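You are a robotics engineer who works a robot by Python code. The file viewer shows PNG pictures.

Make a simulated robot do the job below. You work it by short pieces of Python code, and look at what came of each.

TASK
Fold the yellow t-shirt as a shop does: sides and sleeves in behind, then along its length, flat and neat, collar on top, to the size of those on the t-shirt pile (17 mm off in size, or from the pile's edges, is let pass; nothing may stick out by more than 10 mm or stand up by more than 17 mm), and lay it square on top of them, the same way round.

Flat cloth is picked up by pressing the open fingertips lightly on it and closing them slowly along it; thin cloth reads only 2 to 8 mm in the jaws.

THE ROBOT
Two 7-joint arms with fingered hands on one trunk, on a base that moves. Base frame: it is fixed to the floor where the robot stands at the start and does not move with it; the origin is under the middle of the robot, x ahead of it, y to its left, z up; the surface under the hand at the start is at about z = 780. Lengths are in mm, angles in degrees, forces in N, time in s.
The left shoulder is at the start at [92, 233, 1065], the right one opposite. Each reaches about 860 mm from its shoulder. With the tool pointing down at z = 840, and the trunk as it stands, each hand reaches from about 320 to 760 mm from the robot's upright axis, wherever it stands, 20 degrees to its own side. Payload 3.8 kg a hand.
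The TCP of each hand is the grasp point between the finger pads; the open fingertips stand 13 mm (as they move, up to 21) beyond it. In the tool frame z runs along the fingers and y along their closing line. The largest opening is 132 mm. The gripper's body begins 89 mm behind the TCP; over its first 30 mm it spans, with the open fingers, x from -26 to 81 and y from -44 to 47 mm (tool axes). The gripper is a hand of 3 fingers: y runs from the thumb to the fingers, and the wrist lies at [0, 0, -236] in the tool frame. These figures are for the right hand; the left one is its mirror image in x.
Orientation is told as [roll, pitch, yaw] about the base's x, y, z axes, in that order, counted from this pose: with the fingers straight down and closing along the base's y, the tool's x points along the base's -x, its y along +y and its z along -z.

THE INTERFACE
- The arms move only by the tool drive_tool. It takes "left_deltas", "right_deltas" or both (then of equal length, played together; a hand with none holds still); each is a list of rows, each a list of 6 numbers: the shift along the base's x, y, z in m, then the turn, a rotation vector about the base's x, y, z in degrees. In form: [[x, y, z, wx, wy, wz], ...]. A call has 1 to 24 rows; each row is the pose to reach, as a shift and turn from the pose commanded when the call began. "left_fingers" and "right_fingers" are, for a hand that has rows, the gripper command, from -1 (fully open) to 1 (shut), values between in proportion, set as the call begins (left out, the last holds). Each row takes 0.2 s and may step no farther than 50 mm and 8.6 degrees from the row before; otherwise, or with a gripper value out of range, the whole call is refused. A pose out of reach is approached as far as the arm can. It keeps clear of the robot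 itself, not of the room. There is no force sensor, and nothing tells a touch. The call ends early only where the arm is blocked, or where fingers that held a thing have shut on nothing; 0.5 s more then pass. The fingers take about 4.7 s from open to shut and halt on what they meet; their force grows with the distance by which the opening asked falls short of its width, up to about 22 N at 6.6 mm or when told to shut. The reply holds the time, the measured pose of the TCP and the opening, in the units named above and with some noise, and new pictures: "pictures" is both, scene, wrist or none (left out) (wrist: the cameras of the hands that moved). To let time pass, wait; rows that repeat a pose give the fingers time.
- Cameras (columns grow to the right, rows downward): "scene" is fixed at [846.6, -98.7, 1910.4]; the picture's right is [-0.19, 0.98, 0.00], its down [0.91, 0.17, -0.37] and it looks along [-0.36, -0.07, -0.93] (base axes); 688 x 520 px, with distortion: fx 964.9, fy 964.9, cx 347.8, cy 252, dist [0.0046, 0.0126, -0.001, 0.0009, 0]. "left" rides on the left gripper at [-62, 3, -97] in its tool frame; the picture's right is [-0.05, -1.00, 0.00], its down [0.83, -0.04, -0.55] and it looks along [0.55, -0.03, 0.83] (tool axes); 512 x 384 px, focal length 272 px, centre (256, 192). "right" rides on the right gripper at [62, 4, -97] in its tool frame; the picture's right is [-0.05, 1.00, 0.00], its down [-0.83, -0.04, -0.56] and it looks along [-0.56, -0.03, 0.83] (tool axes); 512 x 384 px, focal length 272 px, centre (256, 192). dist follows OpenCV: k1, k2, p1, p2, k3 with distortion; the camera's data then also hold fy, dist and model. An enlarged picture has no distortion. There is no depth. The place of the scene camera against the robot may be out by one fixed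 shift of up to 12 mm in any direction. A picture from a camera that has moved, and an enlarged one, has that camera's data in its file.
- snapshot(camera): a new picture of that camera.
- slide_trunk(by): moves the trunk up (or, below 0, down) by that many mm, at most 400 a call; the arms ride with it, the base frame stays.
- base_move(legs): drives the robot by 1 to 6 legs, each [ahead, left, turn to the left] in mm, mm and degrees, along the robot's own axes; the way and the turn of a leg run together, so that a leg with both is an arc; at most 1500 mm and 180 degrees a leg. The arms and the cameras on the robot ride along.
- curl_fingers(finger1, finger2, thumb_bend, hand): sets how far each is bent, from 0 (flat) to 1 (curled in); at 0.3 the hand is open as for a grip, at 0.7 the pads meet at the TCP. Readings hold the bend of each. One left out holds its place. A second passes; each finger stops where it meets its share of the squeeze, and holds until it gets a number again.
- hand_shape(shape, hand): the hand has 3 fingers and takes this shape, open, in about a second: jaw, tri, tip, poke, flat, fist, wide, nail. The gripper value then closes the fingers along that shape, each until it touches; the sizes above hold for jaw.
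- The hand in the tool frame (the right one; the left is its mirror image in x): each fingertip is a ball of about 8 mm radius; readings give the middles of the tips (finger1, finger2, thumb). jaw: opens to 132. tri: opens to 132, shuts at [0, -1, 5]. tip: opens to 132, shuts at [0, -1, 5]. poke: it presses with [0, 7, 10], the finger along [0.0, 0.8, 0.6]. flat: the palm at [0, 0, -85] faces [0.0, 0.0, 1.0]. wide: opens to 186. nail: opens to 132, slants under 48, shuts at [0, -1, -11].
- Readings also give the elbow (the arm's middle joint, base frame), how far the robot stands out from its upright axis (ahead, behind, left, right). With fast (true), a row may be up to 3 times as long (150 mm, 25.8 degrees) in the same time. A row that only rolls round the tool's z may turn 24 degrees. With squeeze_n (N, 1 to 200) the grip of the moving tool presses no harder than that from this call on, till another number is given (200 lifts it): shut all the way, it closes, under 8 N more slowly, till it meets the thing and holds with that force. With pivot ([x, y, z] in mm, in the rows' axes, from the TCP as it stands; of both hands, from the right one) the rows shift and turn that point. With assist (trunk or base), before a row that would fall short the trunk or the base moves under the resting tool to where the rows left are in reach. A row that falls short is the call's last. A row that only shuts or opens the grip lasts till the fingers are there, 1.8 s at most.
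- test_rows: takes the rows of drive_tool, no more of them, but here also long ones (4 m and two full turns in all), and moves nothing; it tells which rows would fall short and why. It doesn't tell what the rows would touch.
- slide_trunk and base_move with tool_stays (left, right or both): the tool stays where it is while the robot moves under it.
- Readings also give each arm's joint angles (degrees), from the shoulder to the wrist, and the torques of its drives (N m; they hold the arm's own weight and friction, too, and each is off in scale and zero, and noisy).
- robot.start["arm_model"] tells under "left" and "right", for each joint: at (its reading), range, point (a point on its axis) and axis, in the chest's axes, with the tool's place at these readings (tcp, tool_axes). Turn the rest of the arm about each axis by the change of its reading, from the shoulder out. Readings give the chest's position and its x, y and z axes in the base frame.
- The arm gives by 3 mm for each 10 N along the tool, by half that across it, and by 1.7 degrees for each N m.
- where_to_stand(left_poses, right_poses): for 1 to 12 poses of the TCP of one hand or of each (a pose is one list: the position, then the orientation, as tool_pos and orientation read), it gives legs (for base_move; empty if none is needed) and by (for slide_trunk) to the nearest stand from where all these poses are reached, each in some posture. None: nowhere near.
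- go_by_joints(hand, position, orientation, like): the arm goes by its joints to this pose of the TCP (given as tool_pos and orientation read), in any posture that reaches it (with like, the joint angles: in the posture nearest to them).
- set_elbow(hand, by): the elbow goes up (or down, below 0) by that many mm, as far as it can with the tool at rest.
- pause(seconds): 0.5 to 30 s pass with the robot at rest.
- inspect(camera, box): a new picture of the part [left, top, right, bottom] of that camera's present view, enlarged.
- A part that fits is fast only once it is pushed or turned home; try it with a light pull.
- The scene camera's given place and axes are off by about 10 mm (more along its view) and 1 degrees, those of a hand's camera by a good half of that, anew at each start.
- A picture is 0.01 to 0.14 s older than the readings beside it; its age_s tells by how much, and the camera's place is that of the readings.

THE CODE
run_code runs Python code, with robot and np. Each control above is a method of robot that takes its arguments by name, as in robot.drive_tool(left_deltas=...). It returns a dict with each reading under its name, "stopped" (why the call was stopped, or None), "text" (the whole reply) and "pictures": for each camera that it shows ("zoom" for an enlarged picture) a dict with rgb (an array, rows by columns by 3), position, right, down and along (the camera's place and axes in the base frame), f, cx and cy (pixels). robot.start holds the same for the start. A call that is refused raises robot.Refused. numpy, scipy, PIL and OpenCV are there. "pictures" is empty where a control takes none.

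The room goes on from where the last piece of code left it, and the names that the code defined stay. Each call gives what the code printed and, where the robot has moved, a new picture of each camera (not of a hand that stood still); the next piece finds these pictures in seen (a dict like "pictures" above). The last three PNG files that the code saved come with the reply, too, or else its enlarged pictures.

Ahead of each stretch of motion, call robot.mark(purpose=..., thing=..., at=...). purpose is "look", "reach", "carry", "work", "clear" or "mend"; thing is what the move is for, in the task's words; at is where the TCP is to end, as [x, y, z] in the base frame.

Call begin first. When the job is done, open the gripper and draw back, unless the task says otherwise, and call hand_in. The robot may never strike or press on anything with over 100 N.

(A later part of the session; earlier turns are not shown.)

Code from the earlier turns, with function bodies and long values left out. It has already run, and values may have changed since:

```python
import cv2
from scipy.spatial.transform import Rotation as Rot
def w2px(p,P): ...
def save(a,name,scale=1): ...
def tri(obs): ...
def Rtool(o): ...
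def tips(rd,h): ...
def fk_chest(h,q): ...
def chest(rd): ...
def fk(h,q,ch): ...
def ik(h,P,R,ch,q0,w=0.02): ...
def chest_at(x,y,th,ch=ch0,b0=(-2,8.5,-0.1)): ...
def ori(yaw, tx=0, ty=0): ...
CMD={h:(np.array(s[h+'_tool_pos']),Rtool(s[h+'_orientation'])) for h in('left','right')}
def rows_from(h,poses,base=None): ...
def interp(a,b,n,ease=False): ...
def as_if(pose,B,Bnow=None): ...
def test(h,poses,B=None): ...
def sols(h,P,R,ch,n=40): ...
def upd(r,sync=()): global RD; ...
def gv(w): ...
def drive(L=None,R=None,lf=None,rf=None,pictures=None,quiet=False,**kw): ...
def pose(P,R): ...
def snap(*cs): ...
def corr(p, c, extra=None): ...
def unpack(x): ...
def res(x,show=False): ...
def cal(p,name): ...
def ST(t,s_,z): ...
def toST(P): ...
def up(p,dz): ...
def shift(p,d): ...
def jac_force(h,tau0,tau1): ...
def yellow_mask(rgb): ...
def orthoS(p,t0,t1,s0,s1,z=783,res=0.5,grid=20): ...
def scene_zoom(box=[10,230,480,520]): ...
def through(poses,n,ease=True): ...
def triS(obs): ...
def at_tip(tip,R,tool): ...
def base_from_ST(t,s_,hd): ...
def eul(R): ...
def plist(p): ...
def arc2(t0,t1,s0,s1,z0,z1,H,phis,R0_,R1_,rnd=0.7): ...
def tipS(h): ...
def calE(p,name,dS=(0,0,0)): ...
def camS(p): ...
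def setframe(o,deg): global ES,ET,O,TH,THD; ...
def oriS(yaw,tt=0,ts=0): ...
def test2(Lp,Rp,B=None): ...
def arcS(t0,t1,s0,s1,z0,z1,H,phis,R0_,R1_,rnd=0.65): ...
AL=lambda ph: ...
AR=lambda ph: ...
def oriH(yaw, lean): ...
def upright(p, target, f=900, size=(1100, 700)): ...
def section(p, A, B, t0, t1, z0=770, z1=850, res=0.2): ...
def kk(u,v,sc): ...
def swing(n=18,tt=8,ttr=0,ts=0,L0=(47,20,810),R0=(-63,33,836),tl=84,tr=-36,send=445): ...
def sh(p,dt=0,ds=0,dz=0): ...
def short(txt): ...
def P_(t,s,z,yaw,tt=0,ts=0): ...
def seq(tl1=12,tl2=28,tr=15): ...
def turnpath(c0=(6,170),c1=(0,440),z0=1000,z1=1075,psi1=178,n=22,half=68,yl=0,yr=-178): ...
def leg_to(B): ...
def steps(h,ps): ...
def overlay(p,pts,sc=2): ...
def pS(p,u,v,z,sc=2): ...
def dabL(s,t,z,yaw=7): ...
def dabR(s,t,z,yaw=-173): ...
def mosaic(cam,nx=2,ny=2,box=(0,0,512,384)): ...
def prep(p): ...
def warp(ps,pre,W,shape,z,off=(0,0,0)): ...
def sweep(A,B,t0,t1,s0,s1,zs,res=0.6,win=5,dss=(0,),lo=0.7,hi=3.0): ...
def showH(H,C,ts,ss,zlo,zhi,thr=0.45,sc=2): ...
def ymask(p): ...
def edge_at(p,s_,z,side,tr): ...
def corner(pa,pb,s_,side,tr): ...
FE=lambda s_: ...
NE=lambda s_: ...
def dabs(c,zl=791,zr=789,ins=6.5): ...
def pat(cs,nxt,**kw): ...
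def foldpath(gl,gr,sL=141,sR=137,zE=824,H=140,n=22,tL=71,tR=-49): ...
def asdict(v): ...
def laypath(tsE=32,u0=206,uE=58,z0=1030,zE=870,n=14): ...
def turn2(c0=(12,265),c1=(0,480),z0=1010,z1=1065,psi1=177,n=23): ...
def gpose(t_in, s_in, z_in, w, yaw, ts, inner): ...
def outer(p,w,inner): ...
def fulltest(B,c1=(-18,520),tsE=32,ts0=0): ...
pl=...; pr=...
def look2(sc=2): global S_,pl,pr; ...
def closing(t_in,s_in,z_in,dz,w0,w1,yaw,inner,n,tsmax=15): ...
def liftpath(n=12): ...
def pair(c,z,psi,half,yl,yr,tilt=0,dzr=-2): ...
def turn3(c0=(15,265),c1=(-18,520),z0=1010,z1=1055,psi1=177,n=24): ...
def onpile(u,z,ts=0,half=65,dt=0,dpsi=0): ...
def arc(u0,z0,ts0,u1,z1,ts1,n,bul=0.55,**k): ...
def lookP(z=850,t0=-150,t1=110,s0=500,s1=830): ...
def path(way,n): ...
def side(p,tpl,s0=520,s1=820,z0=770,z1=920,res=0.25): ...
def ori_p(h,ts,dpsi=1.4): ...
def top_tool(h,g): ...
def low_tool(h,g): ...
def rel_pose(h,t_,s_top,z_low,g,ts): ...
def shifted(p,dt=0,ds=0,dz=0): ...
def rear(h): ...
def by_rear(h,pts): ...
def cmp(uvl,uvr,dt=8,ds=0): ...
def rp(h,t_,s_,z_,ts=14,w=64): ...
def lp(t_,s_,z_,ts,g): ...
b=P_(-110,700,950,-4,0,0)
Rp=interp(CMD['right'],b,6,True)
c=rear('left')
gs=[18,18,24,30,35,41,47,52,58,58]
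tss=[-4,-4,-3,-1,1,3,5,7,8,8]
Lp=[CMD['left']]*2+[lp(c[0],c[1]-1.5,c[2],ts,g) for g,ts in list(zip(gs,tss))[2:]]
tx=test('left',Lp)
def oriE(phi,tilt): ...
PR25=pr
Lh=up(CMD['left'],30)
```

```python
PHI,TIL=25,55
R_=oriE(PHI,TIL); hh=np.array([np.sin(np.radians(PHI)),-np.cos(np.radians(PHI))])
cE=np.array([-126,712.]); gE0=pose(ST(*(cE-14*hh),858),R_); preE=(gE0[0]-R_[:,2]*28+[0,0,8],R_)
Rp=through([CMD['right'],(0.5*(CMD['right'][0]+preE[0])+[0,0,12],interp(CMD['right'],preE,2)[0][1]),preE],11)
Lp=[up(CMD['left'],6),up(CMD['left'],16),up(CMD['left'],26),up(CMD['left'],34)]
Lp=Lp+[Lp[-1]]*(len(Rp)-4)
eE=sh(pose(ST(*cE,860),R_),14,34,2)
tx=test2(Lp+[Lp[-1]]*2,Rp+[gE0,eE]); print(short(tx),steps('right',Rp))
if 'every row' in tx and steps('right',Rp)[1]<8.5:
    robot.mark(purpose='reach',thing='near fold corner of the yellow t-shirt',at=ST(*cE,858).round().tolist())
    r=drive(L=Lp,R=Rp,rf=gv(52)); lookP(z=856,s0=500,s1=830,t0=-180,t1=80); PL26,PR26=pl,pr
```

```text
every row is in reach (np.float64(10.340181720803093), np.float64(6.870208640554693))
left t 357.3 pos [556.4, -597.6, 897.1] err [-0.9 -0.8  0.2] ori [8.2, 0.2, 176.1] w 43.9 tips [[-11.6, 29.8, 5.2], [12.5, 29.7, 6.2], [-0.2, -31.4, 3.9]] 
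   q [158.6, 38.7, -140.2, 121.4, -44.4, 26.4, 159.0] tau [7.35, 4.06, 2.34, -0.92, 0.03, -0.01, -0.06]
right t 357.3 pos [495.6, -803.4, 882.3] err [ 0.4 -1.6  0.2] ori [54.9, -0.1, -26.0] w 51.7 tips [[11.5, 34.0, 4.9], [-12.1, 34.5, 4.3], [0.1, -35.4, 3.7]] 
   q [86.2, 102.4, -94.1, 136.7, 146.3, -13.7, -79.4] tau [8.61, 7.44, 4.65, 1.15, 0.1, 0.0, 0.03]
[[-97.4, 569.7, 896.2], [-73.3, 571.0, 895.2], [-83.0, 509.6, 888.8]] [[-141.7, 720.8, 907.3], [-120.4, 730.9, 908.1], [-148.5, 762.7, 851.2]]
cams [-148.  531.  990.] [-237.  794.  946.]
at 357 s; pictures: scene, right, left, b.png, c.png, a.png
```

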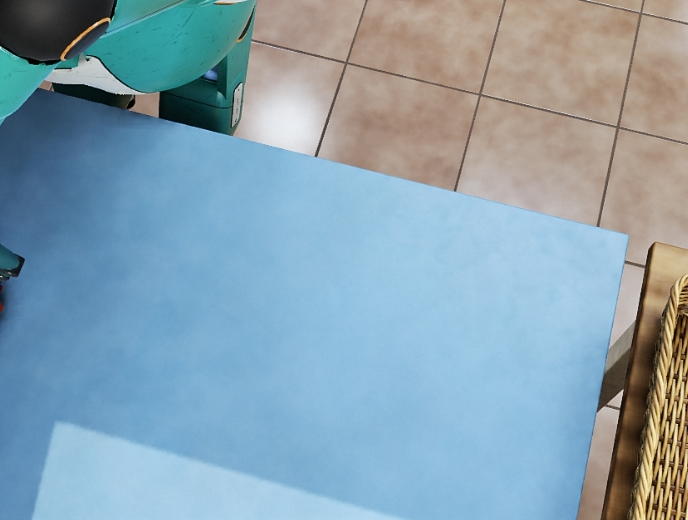

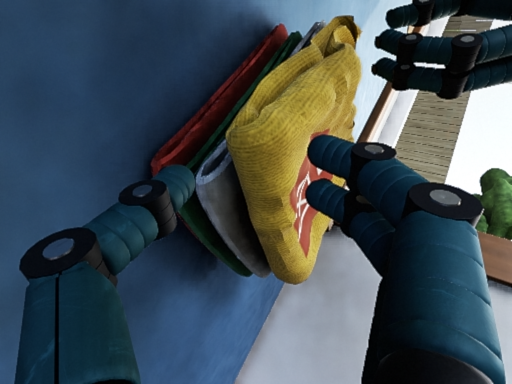

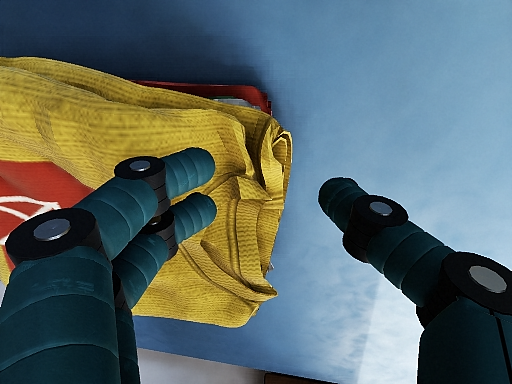

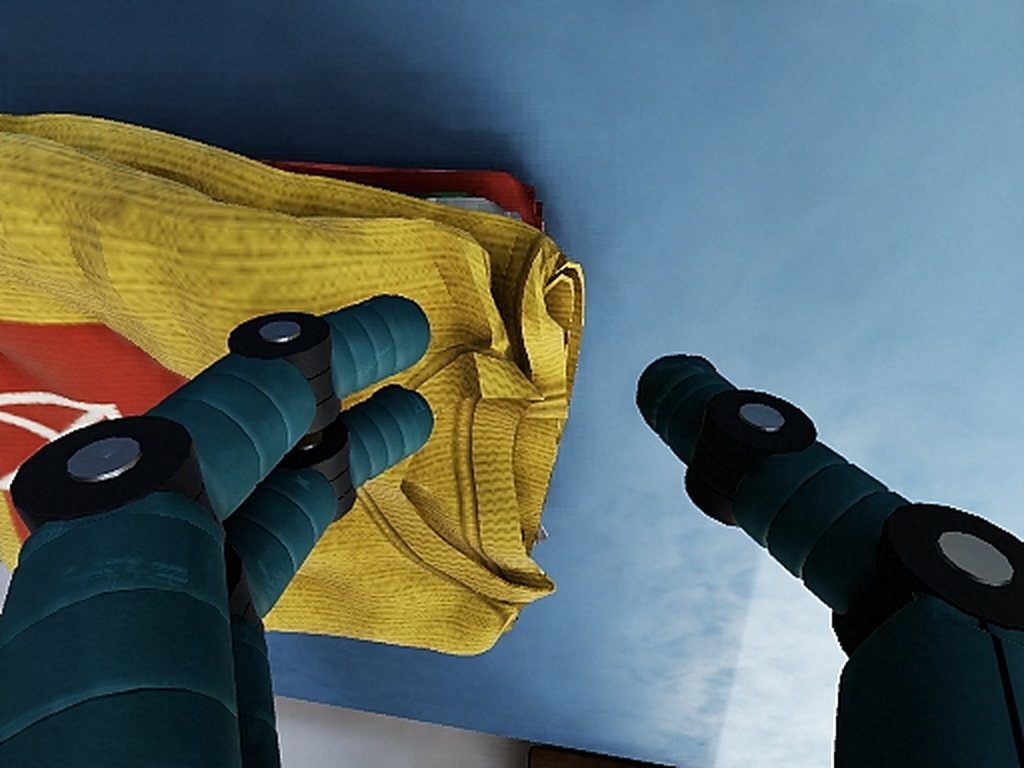

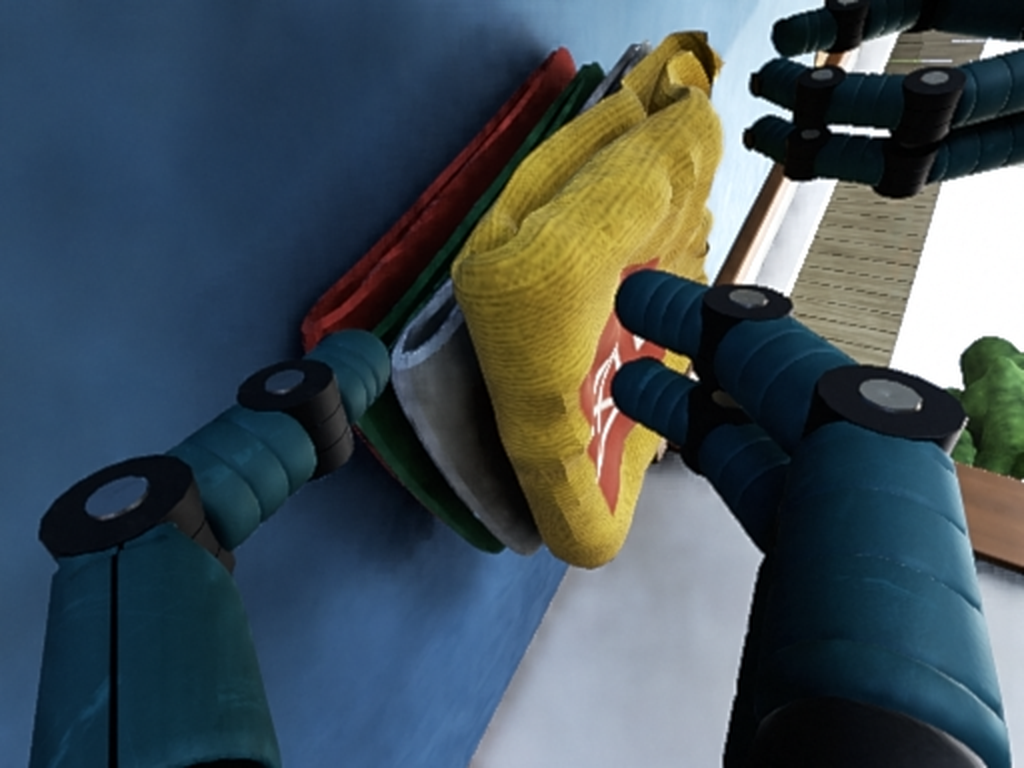

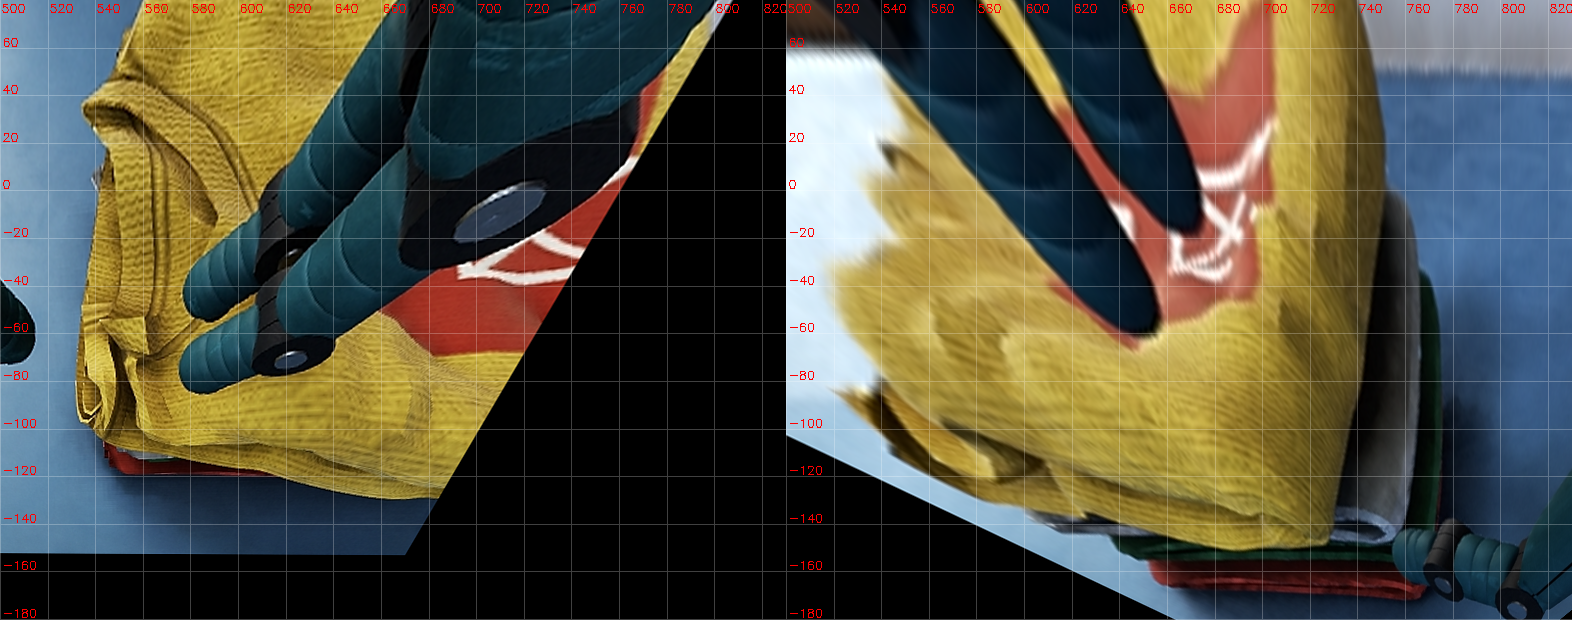

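```python
ZR26=cal(robot.inspect(camera='right',box=[130,40,390,235])['pictures']['zoom'],'right')
U=upright(PR26,ST(-90,700,845),f=800,size=(1200,700)); save(U['rgb'],'a.png')
save(overlay(PR25,[(-113,712.5,870),(-134.8,702.4,865)]),'b.png')
save(overlay(PR26,[(-113,712.5,870),(-134.8,702.4,870),(-128,716.5,848)]),'c.png')
print('white corner',triS([(PR25,*kk(386,228,2)),(PR26,*kk(395,360,2))]))
print('red corner',triS([(PR25,*kk(402,192,2)),(PR26,*kk(305,325,2))]))
```

```text
white corner (array([-114.8,  746. ,  831.7]), [[3.1, -4.5], [1.2, 7.1]])
red corner (array([-118.1,  745.9,  790.3]), [[2.1, -3.4], [0.9, 5.3]])
at 357 s; pictures: a.png, b.png, c.png
```

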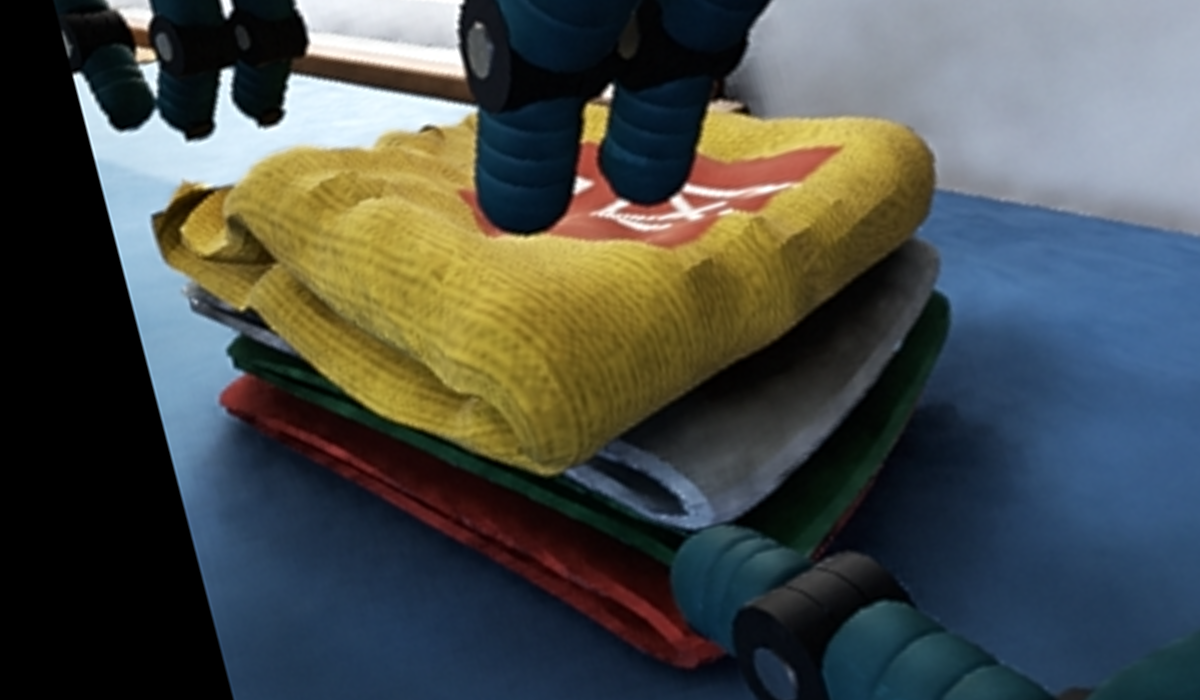

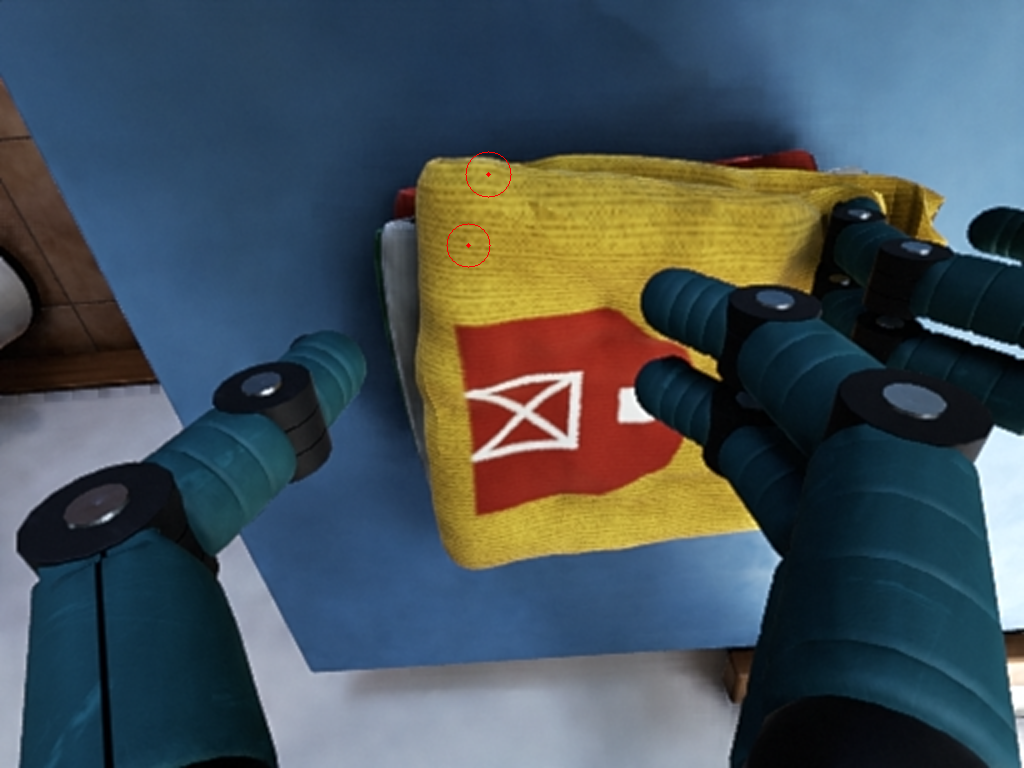

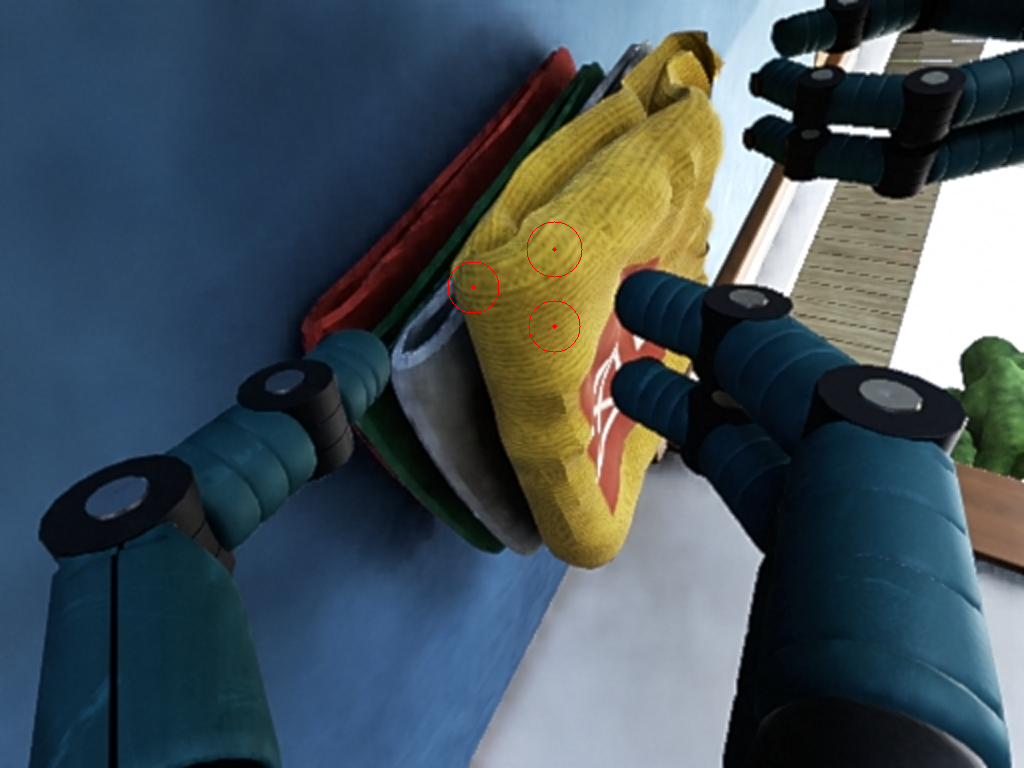

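```python
g1=(gE0[0]-R_[:,2]*6+[0,0,0],R_)
Rp=interp(CMD['right'],g1,4,True); tx=test('right',Rp)
if 'every row' in tx:
    r=drive(R=Rp); look2(); PR27=pr
    U=upright(PR27,ST(-100,705,848),f=700,size=(1200,700)); save(U['rgb'],'a.png')
    save(overlay(PR27,[(-113,712.5,870),(-134.8,702.4,870),(-128,716.5,848)]),'c.png')
```

```text
right t 358.3 pos [503.0, -787.0, 861.4] err [-0.1 -1.4 -0. ] ori [54.8, -0.1, -25.9] w 51.7 tips [[11.5, 34.0, 4.9], [-12.1, 34.5, 4.3], [0.1, -35.4, 3.7]] 
   q [87.0, 96.8, -97.4, 135.5, 140.8, -9.0, -75.1] tau [8.51, 8.08, 4.64, 1.54, 0.0, 0.18, 0.02]
[[-97.3, 569.7, 896.0], [-73.2, 571.0, 895.0], [-82.9, 509.6, 888.6]] [[-134.7, 704.2, 886.3], [-113.3, 714.3, 887.1], [-141.4, 746.3, 830.3]]
at 358 s; pictures: scene, right, b.png, a.png, c.png
```

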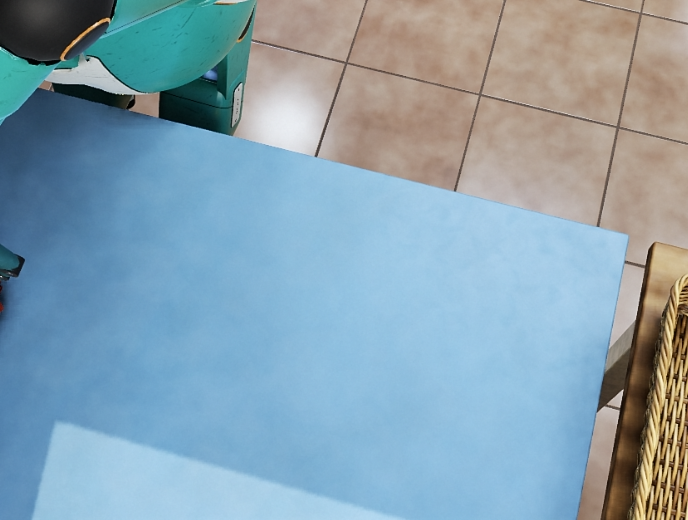

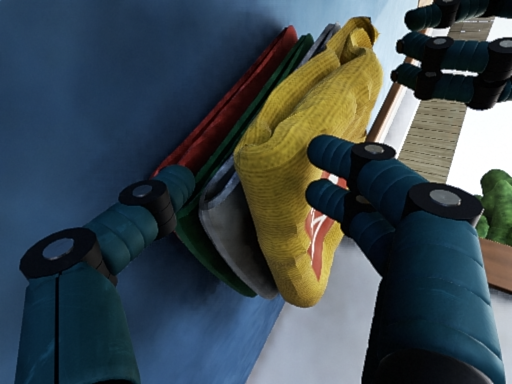

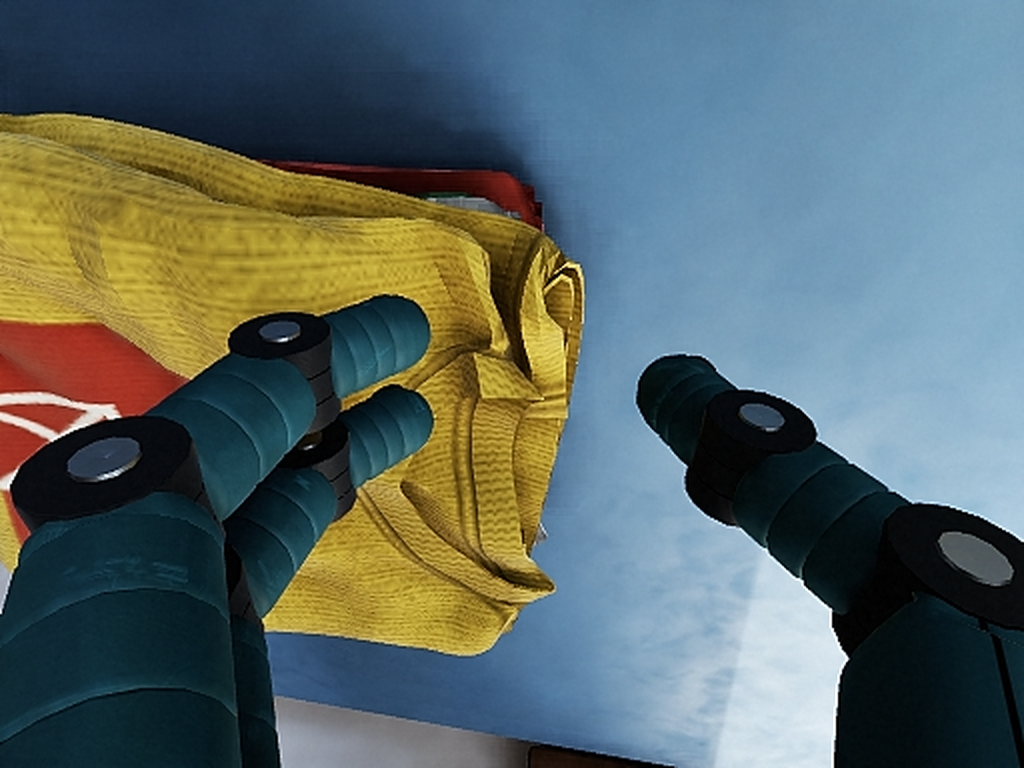

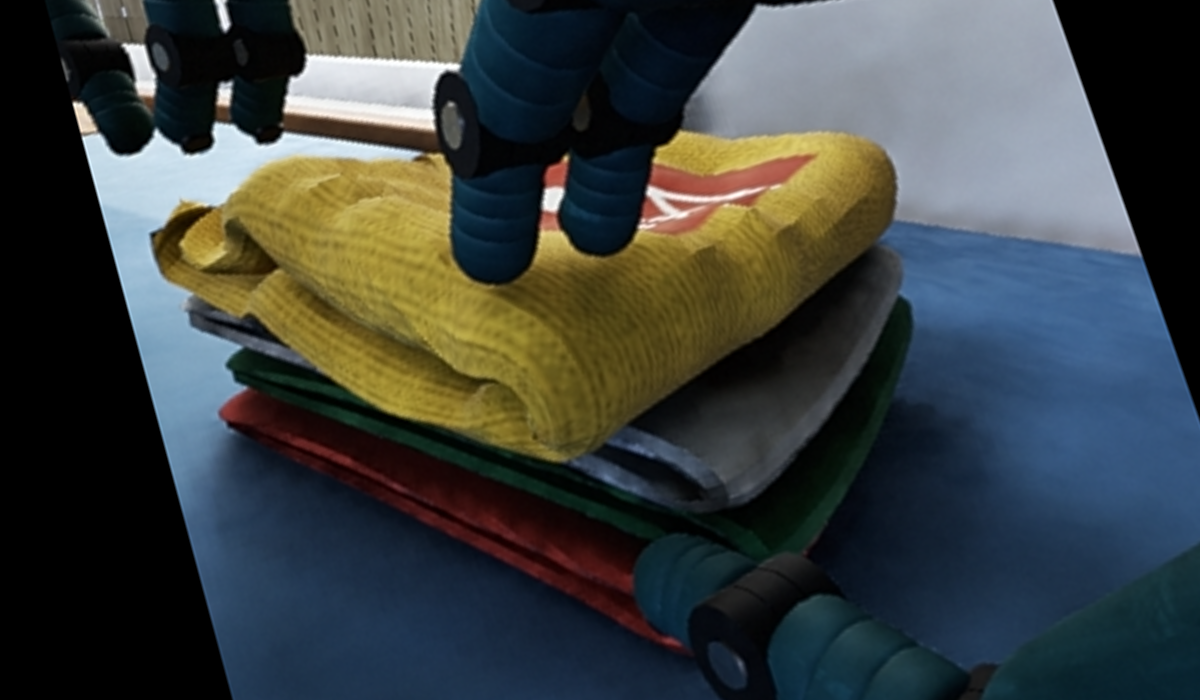

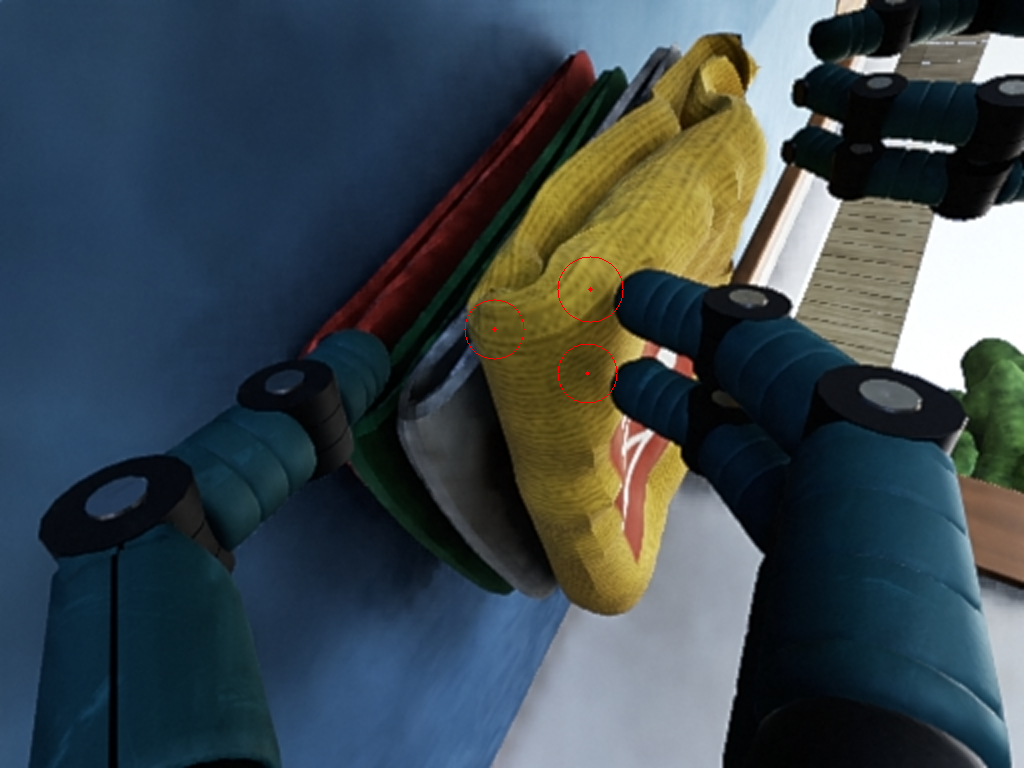

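```python
def match(A,B,uvA,guess,half=14,rad=16):
    # small template match between two pictures (native px)
    a=cv2.resize(A['rgb'],None,fx=3,fy=3,interpolation=cv2.INTER_CUBIC); b=cv2.resize(B['rgb'],None,fx=3,fy=3,interpolation=cv2.INTER_CUBIC)
    u,v=int(round((uvA[0]+.5)*3)),int(round((uvA[1]+.5)*3)); h=half*3//2; T=a[v-h:v+h,u-h:u+h]
    gu,gv_=int(round((guess[0]+.5)*3)),int(round((guess[1]+.5)*3)); R2=h+rad*3//2
    W=b[max(0,gv_-R2):gv_+R2,max(0,gu-R2):gu+R2]; m=cv2.matchTemplate(W,T,cv2.TM_CCOEFF_NORMED); _,sc,_,loc=cv2.minMaxLoc(m)
    return ((loc[0]+h+max(0,gu-R2))/3-.5,(loc[1]+h+max(0,gv_-R2))/3-.5),round(sc,2)
for nm,a,b in [('ear bottom',(455,270),(468,308)),('ear notch',(520,232),(548,268)),('white corner',(398,358),(403,412)),('print far corner',(614,510),(640,558)),('far fold corner',(590,565),(610,612)),('lower kink',(622,92),(653,98)),('white shoulder',(642,45),(668,48))]:
    uv,sc=match(PR26,PR27,kk(*a,2),kk(*b,2)); print(nm,sc,triS([(PR26,*kk(*a,2)),(PR27,*uv)]))
```

```text
ear bottom 0.86 (array([-119. ,  705. ,  828.9]), [[0.2, -0.1], [-0.2, 0.1]])
ear notch 0.84 (array([-138. ,  701.8,  859.1]), [[-0.5, 0.4], [0.6, -0.5]])
white corner 0.66 (array([-109.9,  738.8,  822.9]), [[-0.4, 0.0], [0.4, -0.1]])
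print far corner 0.96 (array([ 13.7, 721.3, 875.1]), [[-0.3, 0.1], [0.3, -0.2]])
far fold corner 0.98 (array([ 47.3, 743. , 867.2]), [[0.2, -0.1], [-0.3, 0.1]])
lower kink 0.91 (array([-117.2,  600. ,  842.2]), [[-0.1, 0.3], [0.1, -0.4]])
white shoulder 0.93 (array([-114.6,  560.6,  833.6]), [[-0.0, 0.1], [0.0, -0.1]])
at 358 s; pictures: none, as the robot has not moved
```

```python
m1=pose(ST(*(cE-7*hh),856),R_); gE=pose(ST(*cE,858),R_)
Rp=interp(CMD['right'],m1,3)+interp(m1,gE,5)+[gE]; tx=test('right',Rp)
if 'every row' in tx:
    r=drive(R=Rp,rf=1,squeeze_n=10); look2(); PR28=pr
    U=upright(PR28,ST(-100,705,848),f=700,size=(1200,700)); save(U['rgb'],'a.png')
```

```text
right t 360.6 pos [510.6, -769.9, 858.4] err [-0.8 -1.2  0.4] ori [55.0, 0.0, -26.1] w 0.0 tips [[12.0, 10.9, 6.3], [-11.9, 11.4, 6.4], [-0.2, -11.9, 6.7]] 
   q [94.1, 92.8, -104.9, 135.4, 136.2, -4.8, -69.1] tau [9.21, 6.87, 4.39, 1.41, 0.1, 0.19, -0.03]
[[-97.4, 569.7, 896.1], [-73.3, 571.0, 895.1], [-83.0, 509.6, 888.7]] [[-132.9, 697.8, 863.7], [-111.1, 707.6, 864.1], [-127.2, 714.5, 844.8]]
at 361 s; pictures: scene, right, b.png, c.png, a.png
```

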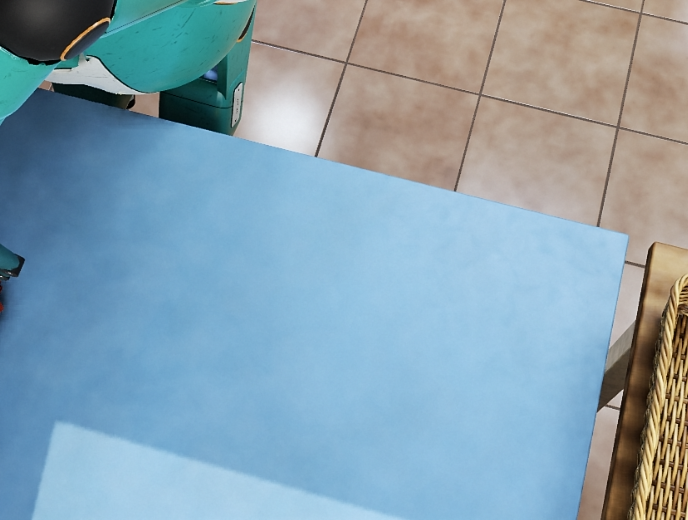

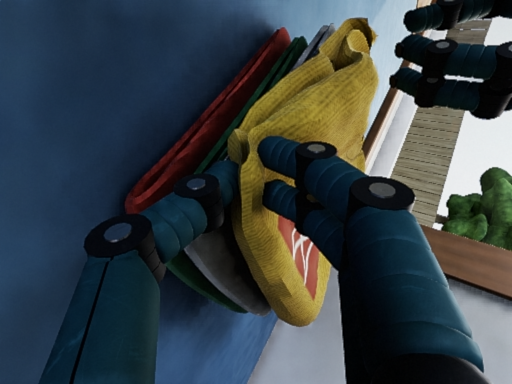

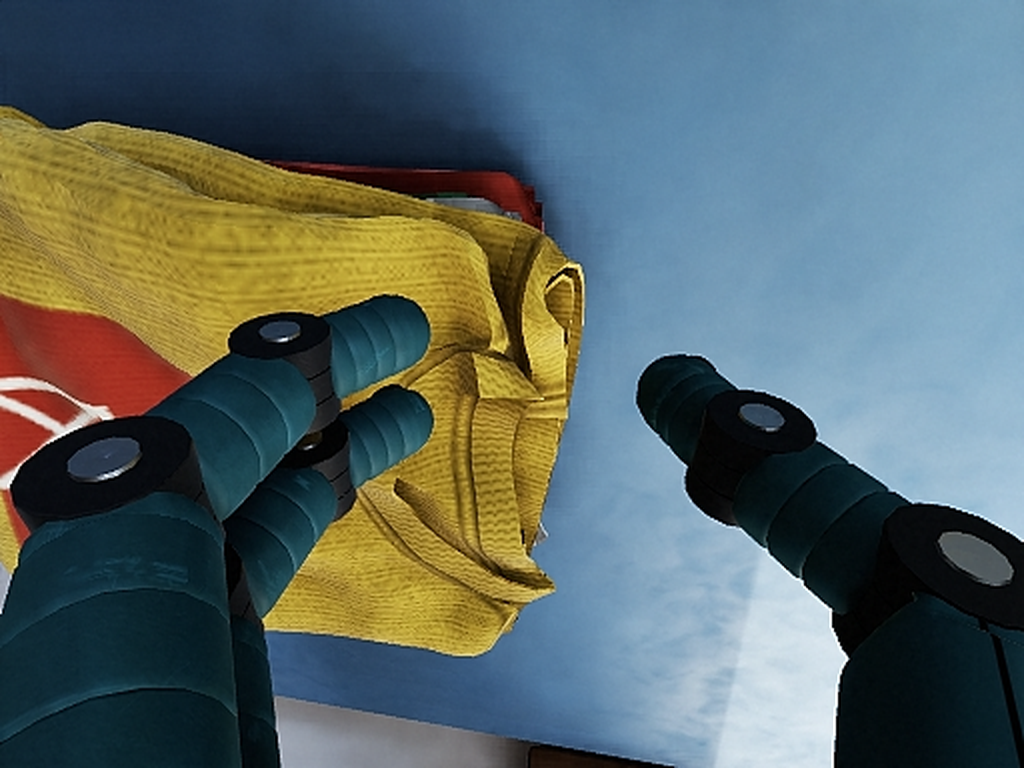

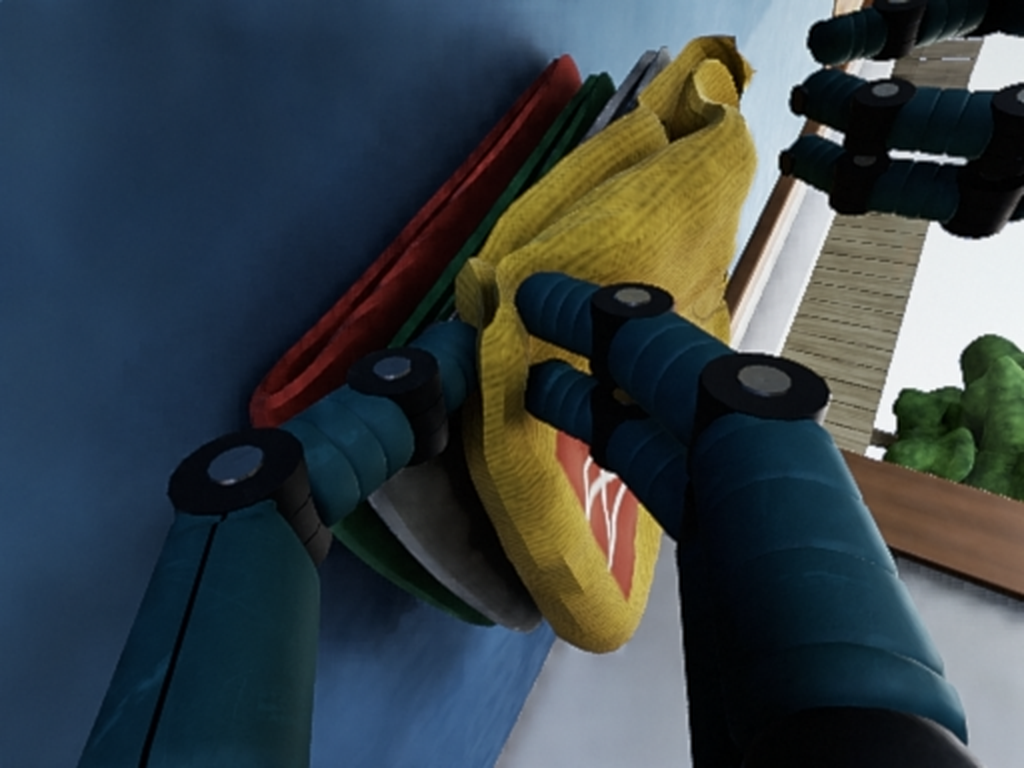

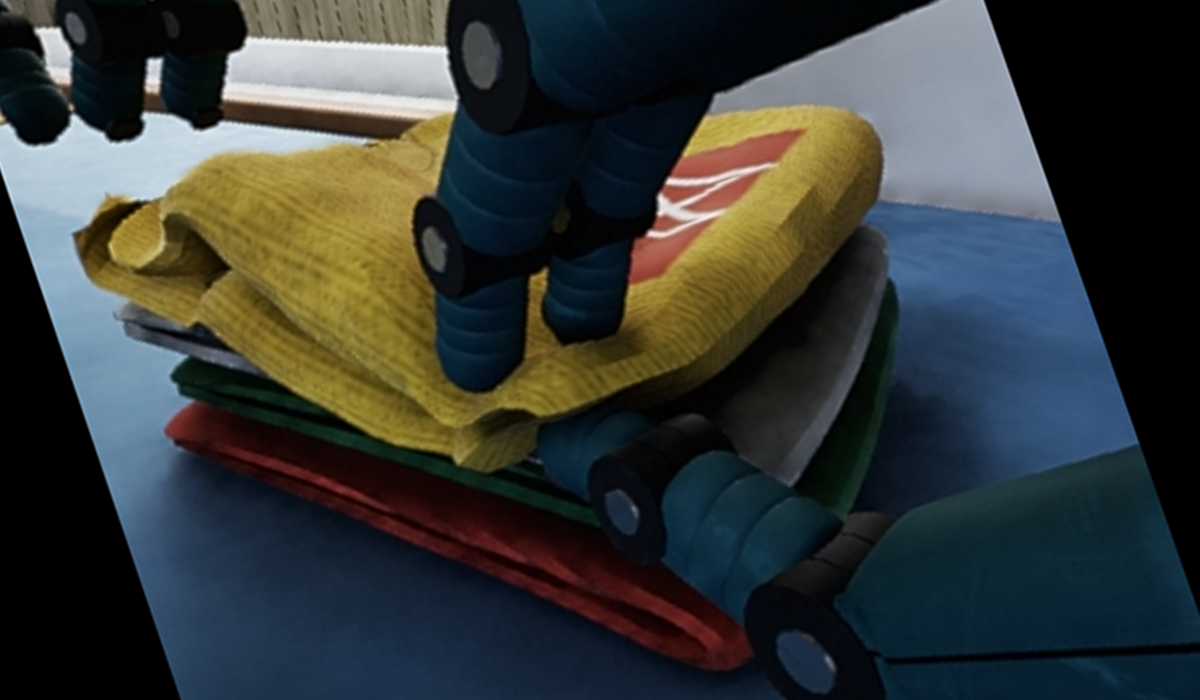

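```python
Rp=[sh(gE,0,1,4),sh(gE,2,5,7),sh(gE,5,11,7.5),sh(gE,8,17,7.5),sh(gE,10.5,22,7.5),sh(gE,12,26,7)]; tx=test('right',Rp)
if 'every row' in tx:
    robot.mark(purpose='work',thing='near fold corner of the yellow t-shirt',at=Rp[-1][0].round().tolist())
    r=drive(R=Rp); lookP(z=856,s0=500,s1=830,t0=-180,t1=100); PL29,PR29=pl,pr
    U=upright(PR29,ST(-90,715,848),f=600,size=(1200,700)); save(U['rgb'],'c.png')
```

```text
right t 362.2 pos [523.5, -795.9, 865.4] err [ 0.6 -1.   0.4] ori [55.1, -0.1, -26.1] w 0.3 tips [[11.9, 11.0, 6.6], [-11.5, 9.9, 6.4], [0.2, -10.2, 4.7]] 
   q [84.4, 95.9, -92.1, 131.5, 143.9, -12.5, -76.5] tau [8.89, 9.55, 5.03, 0.88, 0.19, 0.11, -0.02]
[[-97.4, 569.7, 896.1], [-73.3, 571.0, 895.1], [-83.0, 509.6, 888.7]] [[-119.3, 723.4, 870.6], [-98.4, 734.0, 869.9], [-114.4, 740.7, 854.3]]
cams [-148.  531.  990.] [-209.  787.  928.]
at 362 s; pictures: scene, right, b.png, a.png, c.png
```

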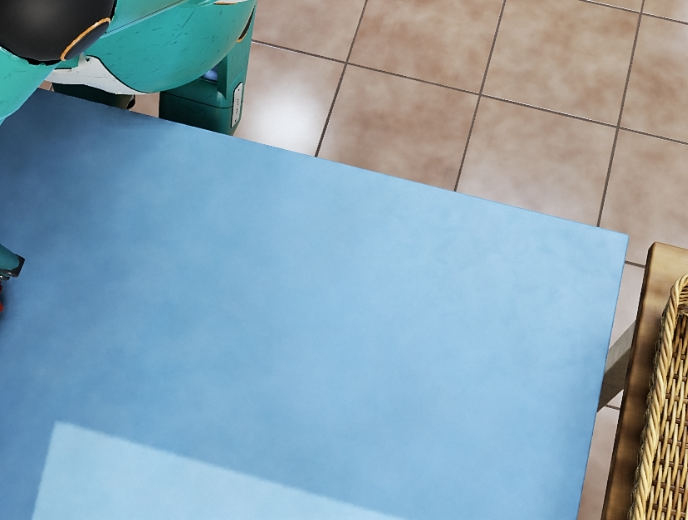

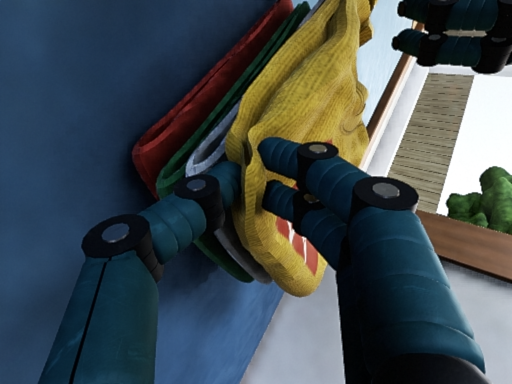

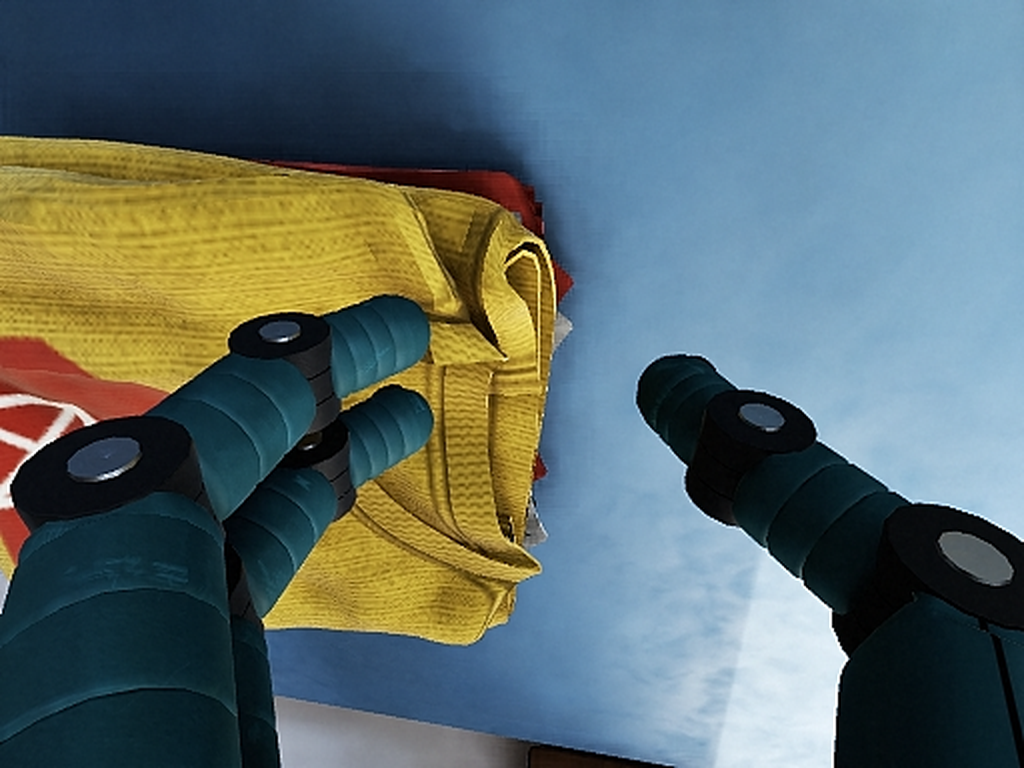

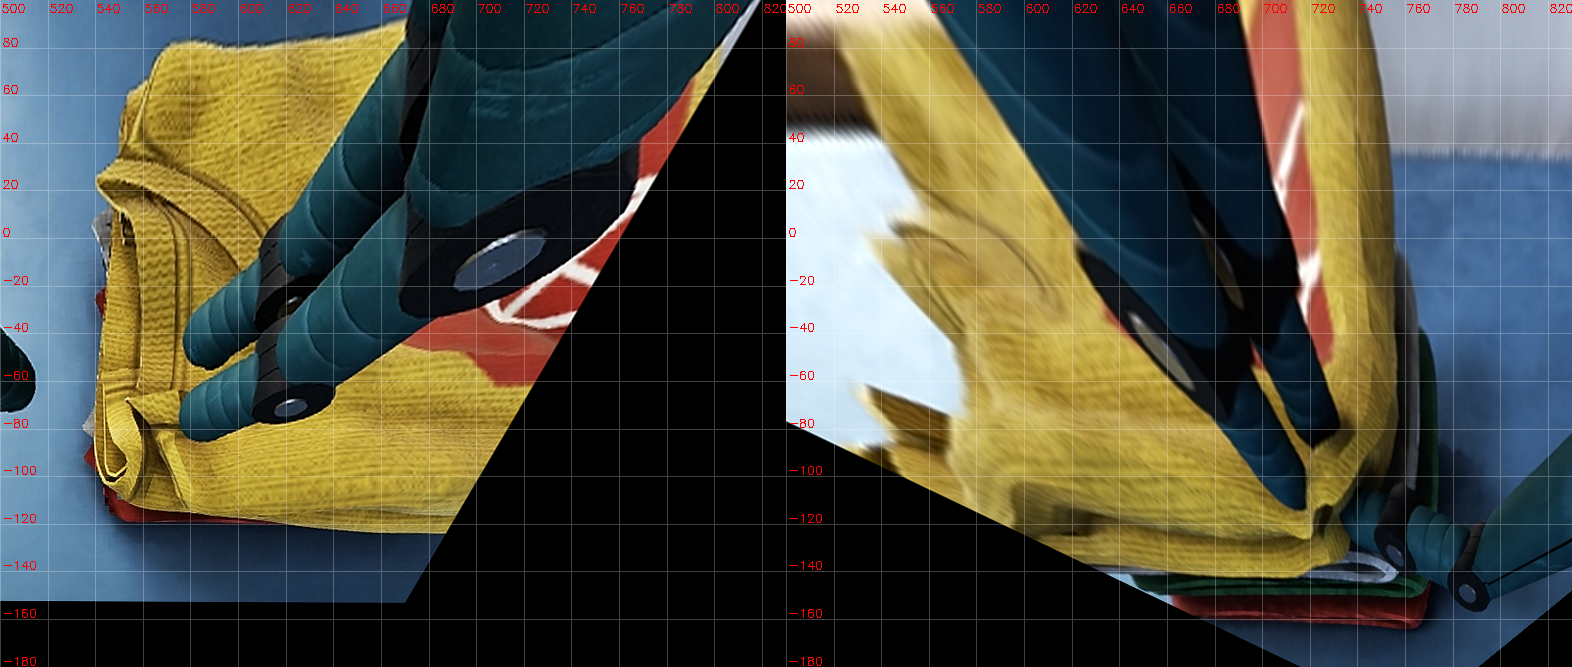

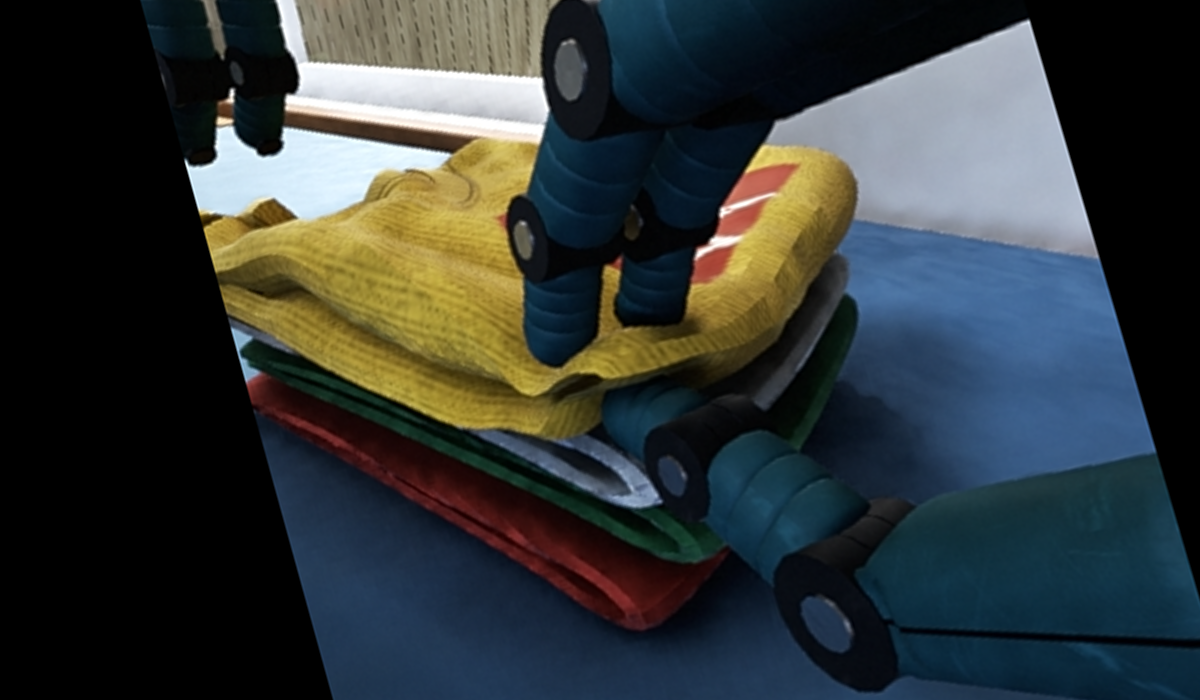

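```python
import inspect as _i
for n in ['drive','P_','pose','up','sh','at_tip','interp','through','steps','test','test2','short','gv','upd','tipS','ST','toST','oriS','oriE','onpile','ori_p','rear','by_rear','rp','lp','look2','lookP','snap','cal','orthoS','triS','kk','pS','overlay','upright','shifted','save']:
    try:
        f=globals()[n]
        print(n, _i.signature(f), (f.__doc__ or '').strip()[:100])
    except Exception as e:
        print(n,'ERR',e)
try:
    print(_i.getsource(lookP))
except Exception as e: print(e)
print(CMD)
lookP(856,-170,130,500,800)
```

```text
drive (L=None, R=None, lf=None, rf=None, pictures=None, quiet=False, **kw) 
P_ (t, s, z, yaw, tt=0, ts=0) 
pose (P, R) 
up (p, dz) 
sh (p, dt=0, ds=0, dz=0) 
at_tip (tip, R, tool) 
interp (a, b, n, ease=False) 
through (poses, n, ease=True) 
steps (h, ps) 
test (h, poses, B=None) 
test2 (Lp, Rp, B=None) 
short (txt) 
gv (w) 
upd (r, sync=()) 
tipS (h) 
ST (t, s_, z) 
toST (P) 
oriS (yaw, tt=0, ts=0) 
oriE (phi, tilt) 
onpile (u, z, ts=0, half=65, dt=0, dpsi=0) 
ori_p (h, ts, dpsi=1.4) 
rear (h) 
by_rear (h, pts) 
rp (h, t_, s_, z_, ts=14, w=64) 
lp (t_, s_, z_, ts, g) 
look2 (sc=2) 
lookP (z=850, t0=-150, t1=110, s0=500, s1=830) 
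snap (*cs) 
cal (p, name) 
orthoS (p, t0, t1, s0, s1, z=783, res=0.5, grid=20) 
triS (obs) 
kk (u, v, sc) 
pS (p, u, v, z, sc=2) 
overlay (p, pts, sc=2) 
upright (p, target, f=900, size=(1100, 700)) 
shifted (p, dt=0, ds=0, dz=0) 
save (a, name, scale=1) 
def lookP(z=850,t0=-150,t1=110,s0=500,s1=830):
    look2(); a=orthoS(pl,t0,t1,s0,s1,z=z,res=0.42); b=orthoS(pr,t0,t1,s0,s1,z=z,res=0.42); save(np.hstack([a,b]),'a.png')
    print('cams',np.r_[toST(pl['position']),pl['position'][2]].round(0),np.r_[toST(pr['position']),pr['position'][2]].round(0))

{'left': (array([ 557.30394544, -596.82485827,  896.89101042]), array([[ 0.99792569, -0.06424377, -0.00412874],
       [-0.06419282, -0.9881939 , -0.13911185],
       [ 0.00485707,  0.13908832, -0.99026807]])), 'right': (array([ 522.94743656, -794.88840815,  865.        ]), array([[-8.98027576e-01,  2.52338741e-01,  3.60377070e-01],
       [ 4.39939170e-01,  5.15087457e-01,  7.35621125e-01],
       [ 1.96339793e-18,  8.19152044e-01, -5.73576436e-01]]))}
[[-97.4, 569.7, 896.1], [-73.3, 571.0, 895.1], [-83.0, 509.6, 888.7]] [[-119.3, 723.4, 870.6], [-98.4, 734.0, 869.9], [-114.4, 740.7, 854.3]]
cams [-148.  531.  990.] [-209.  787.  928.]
at 362 s; pictures: b.png, c.png, a.png
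```

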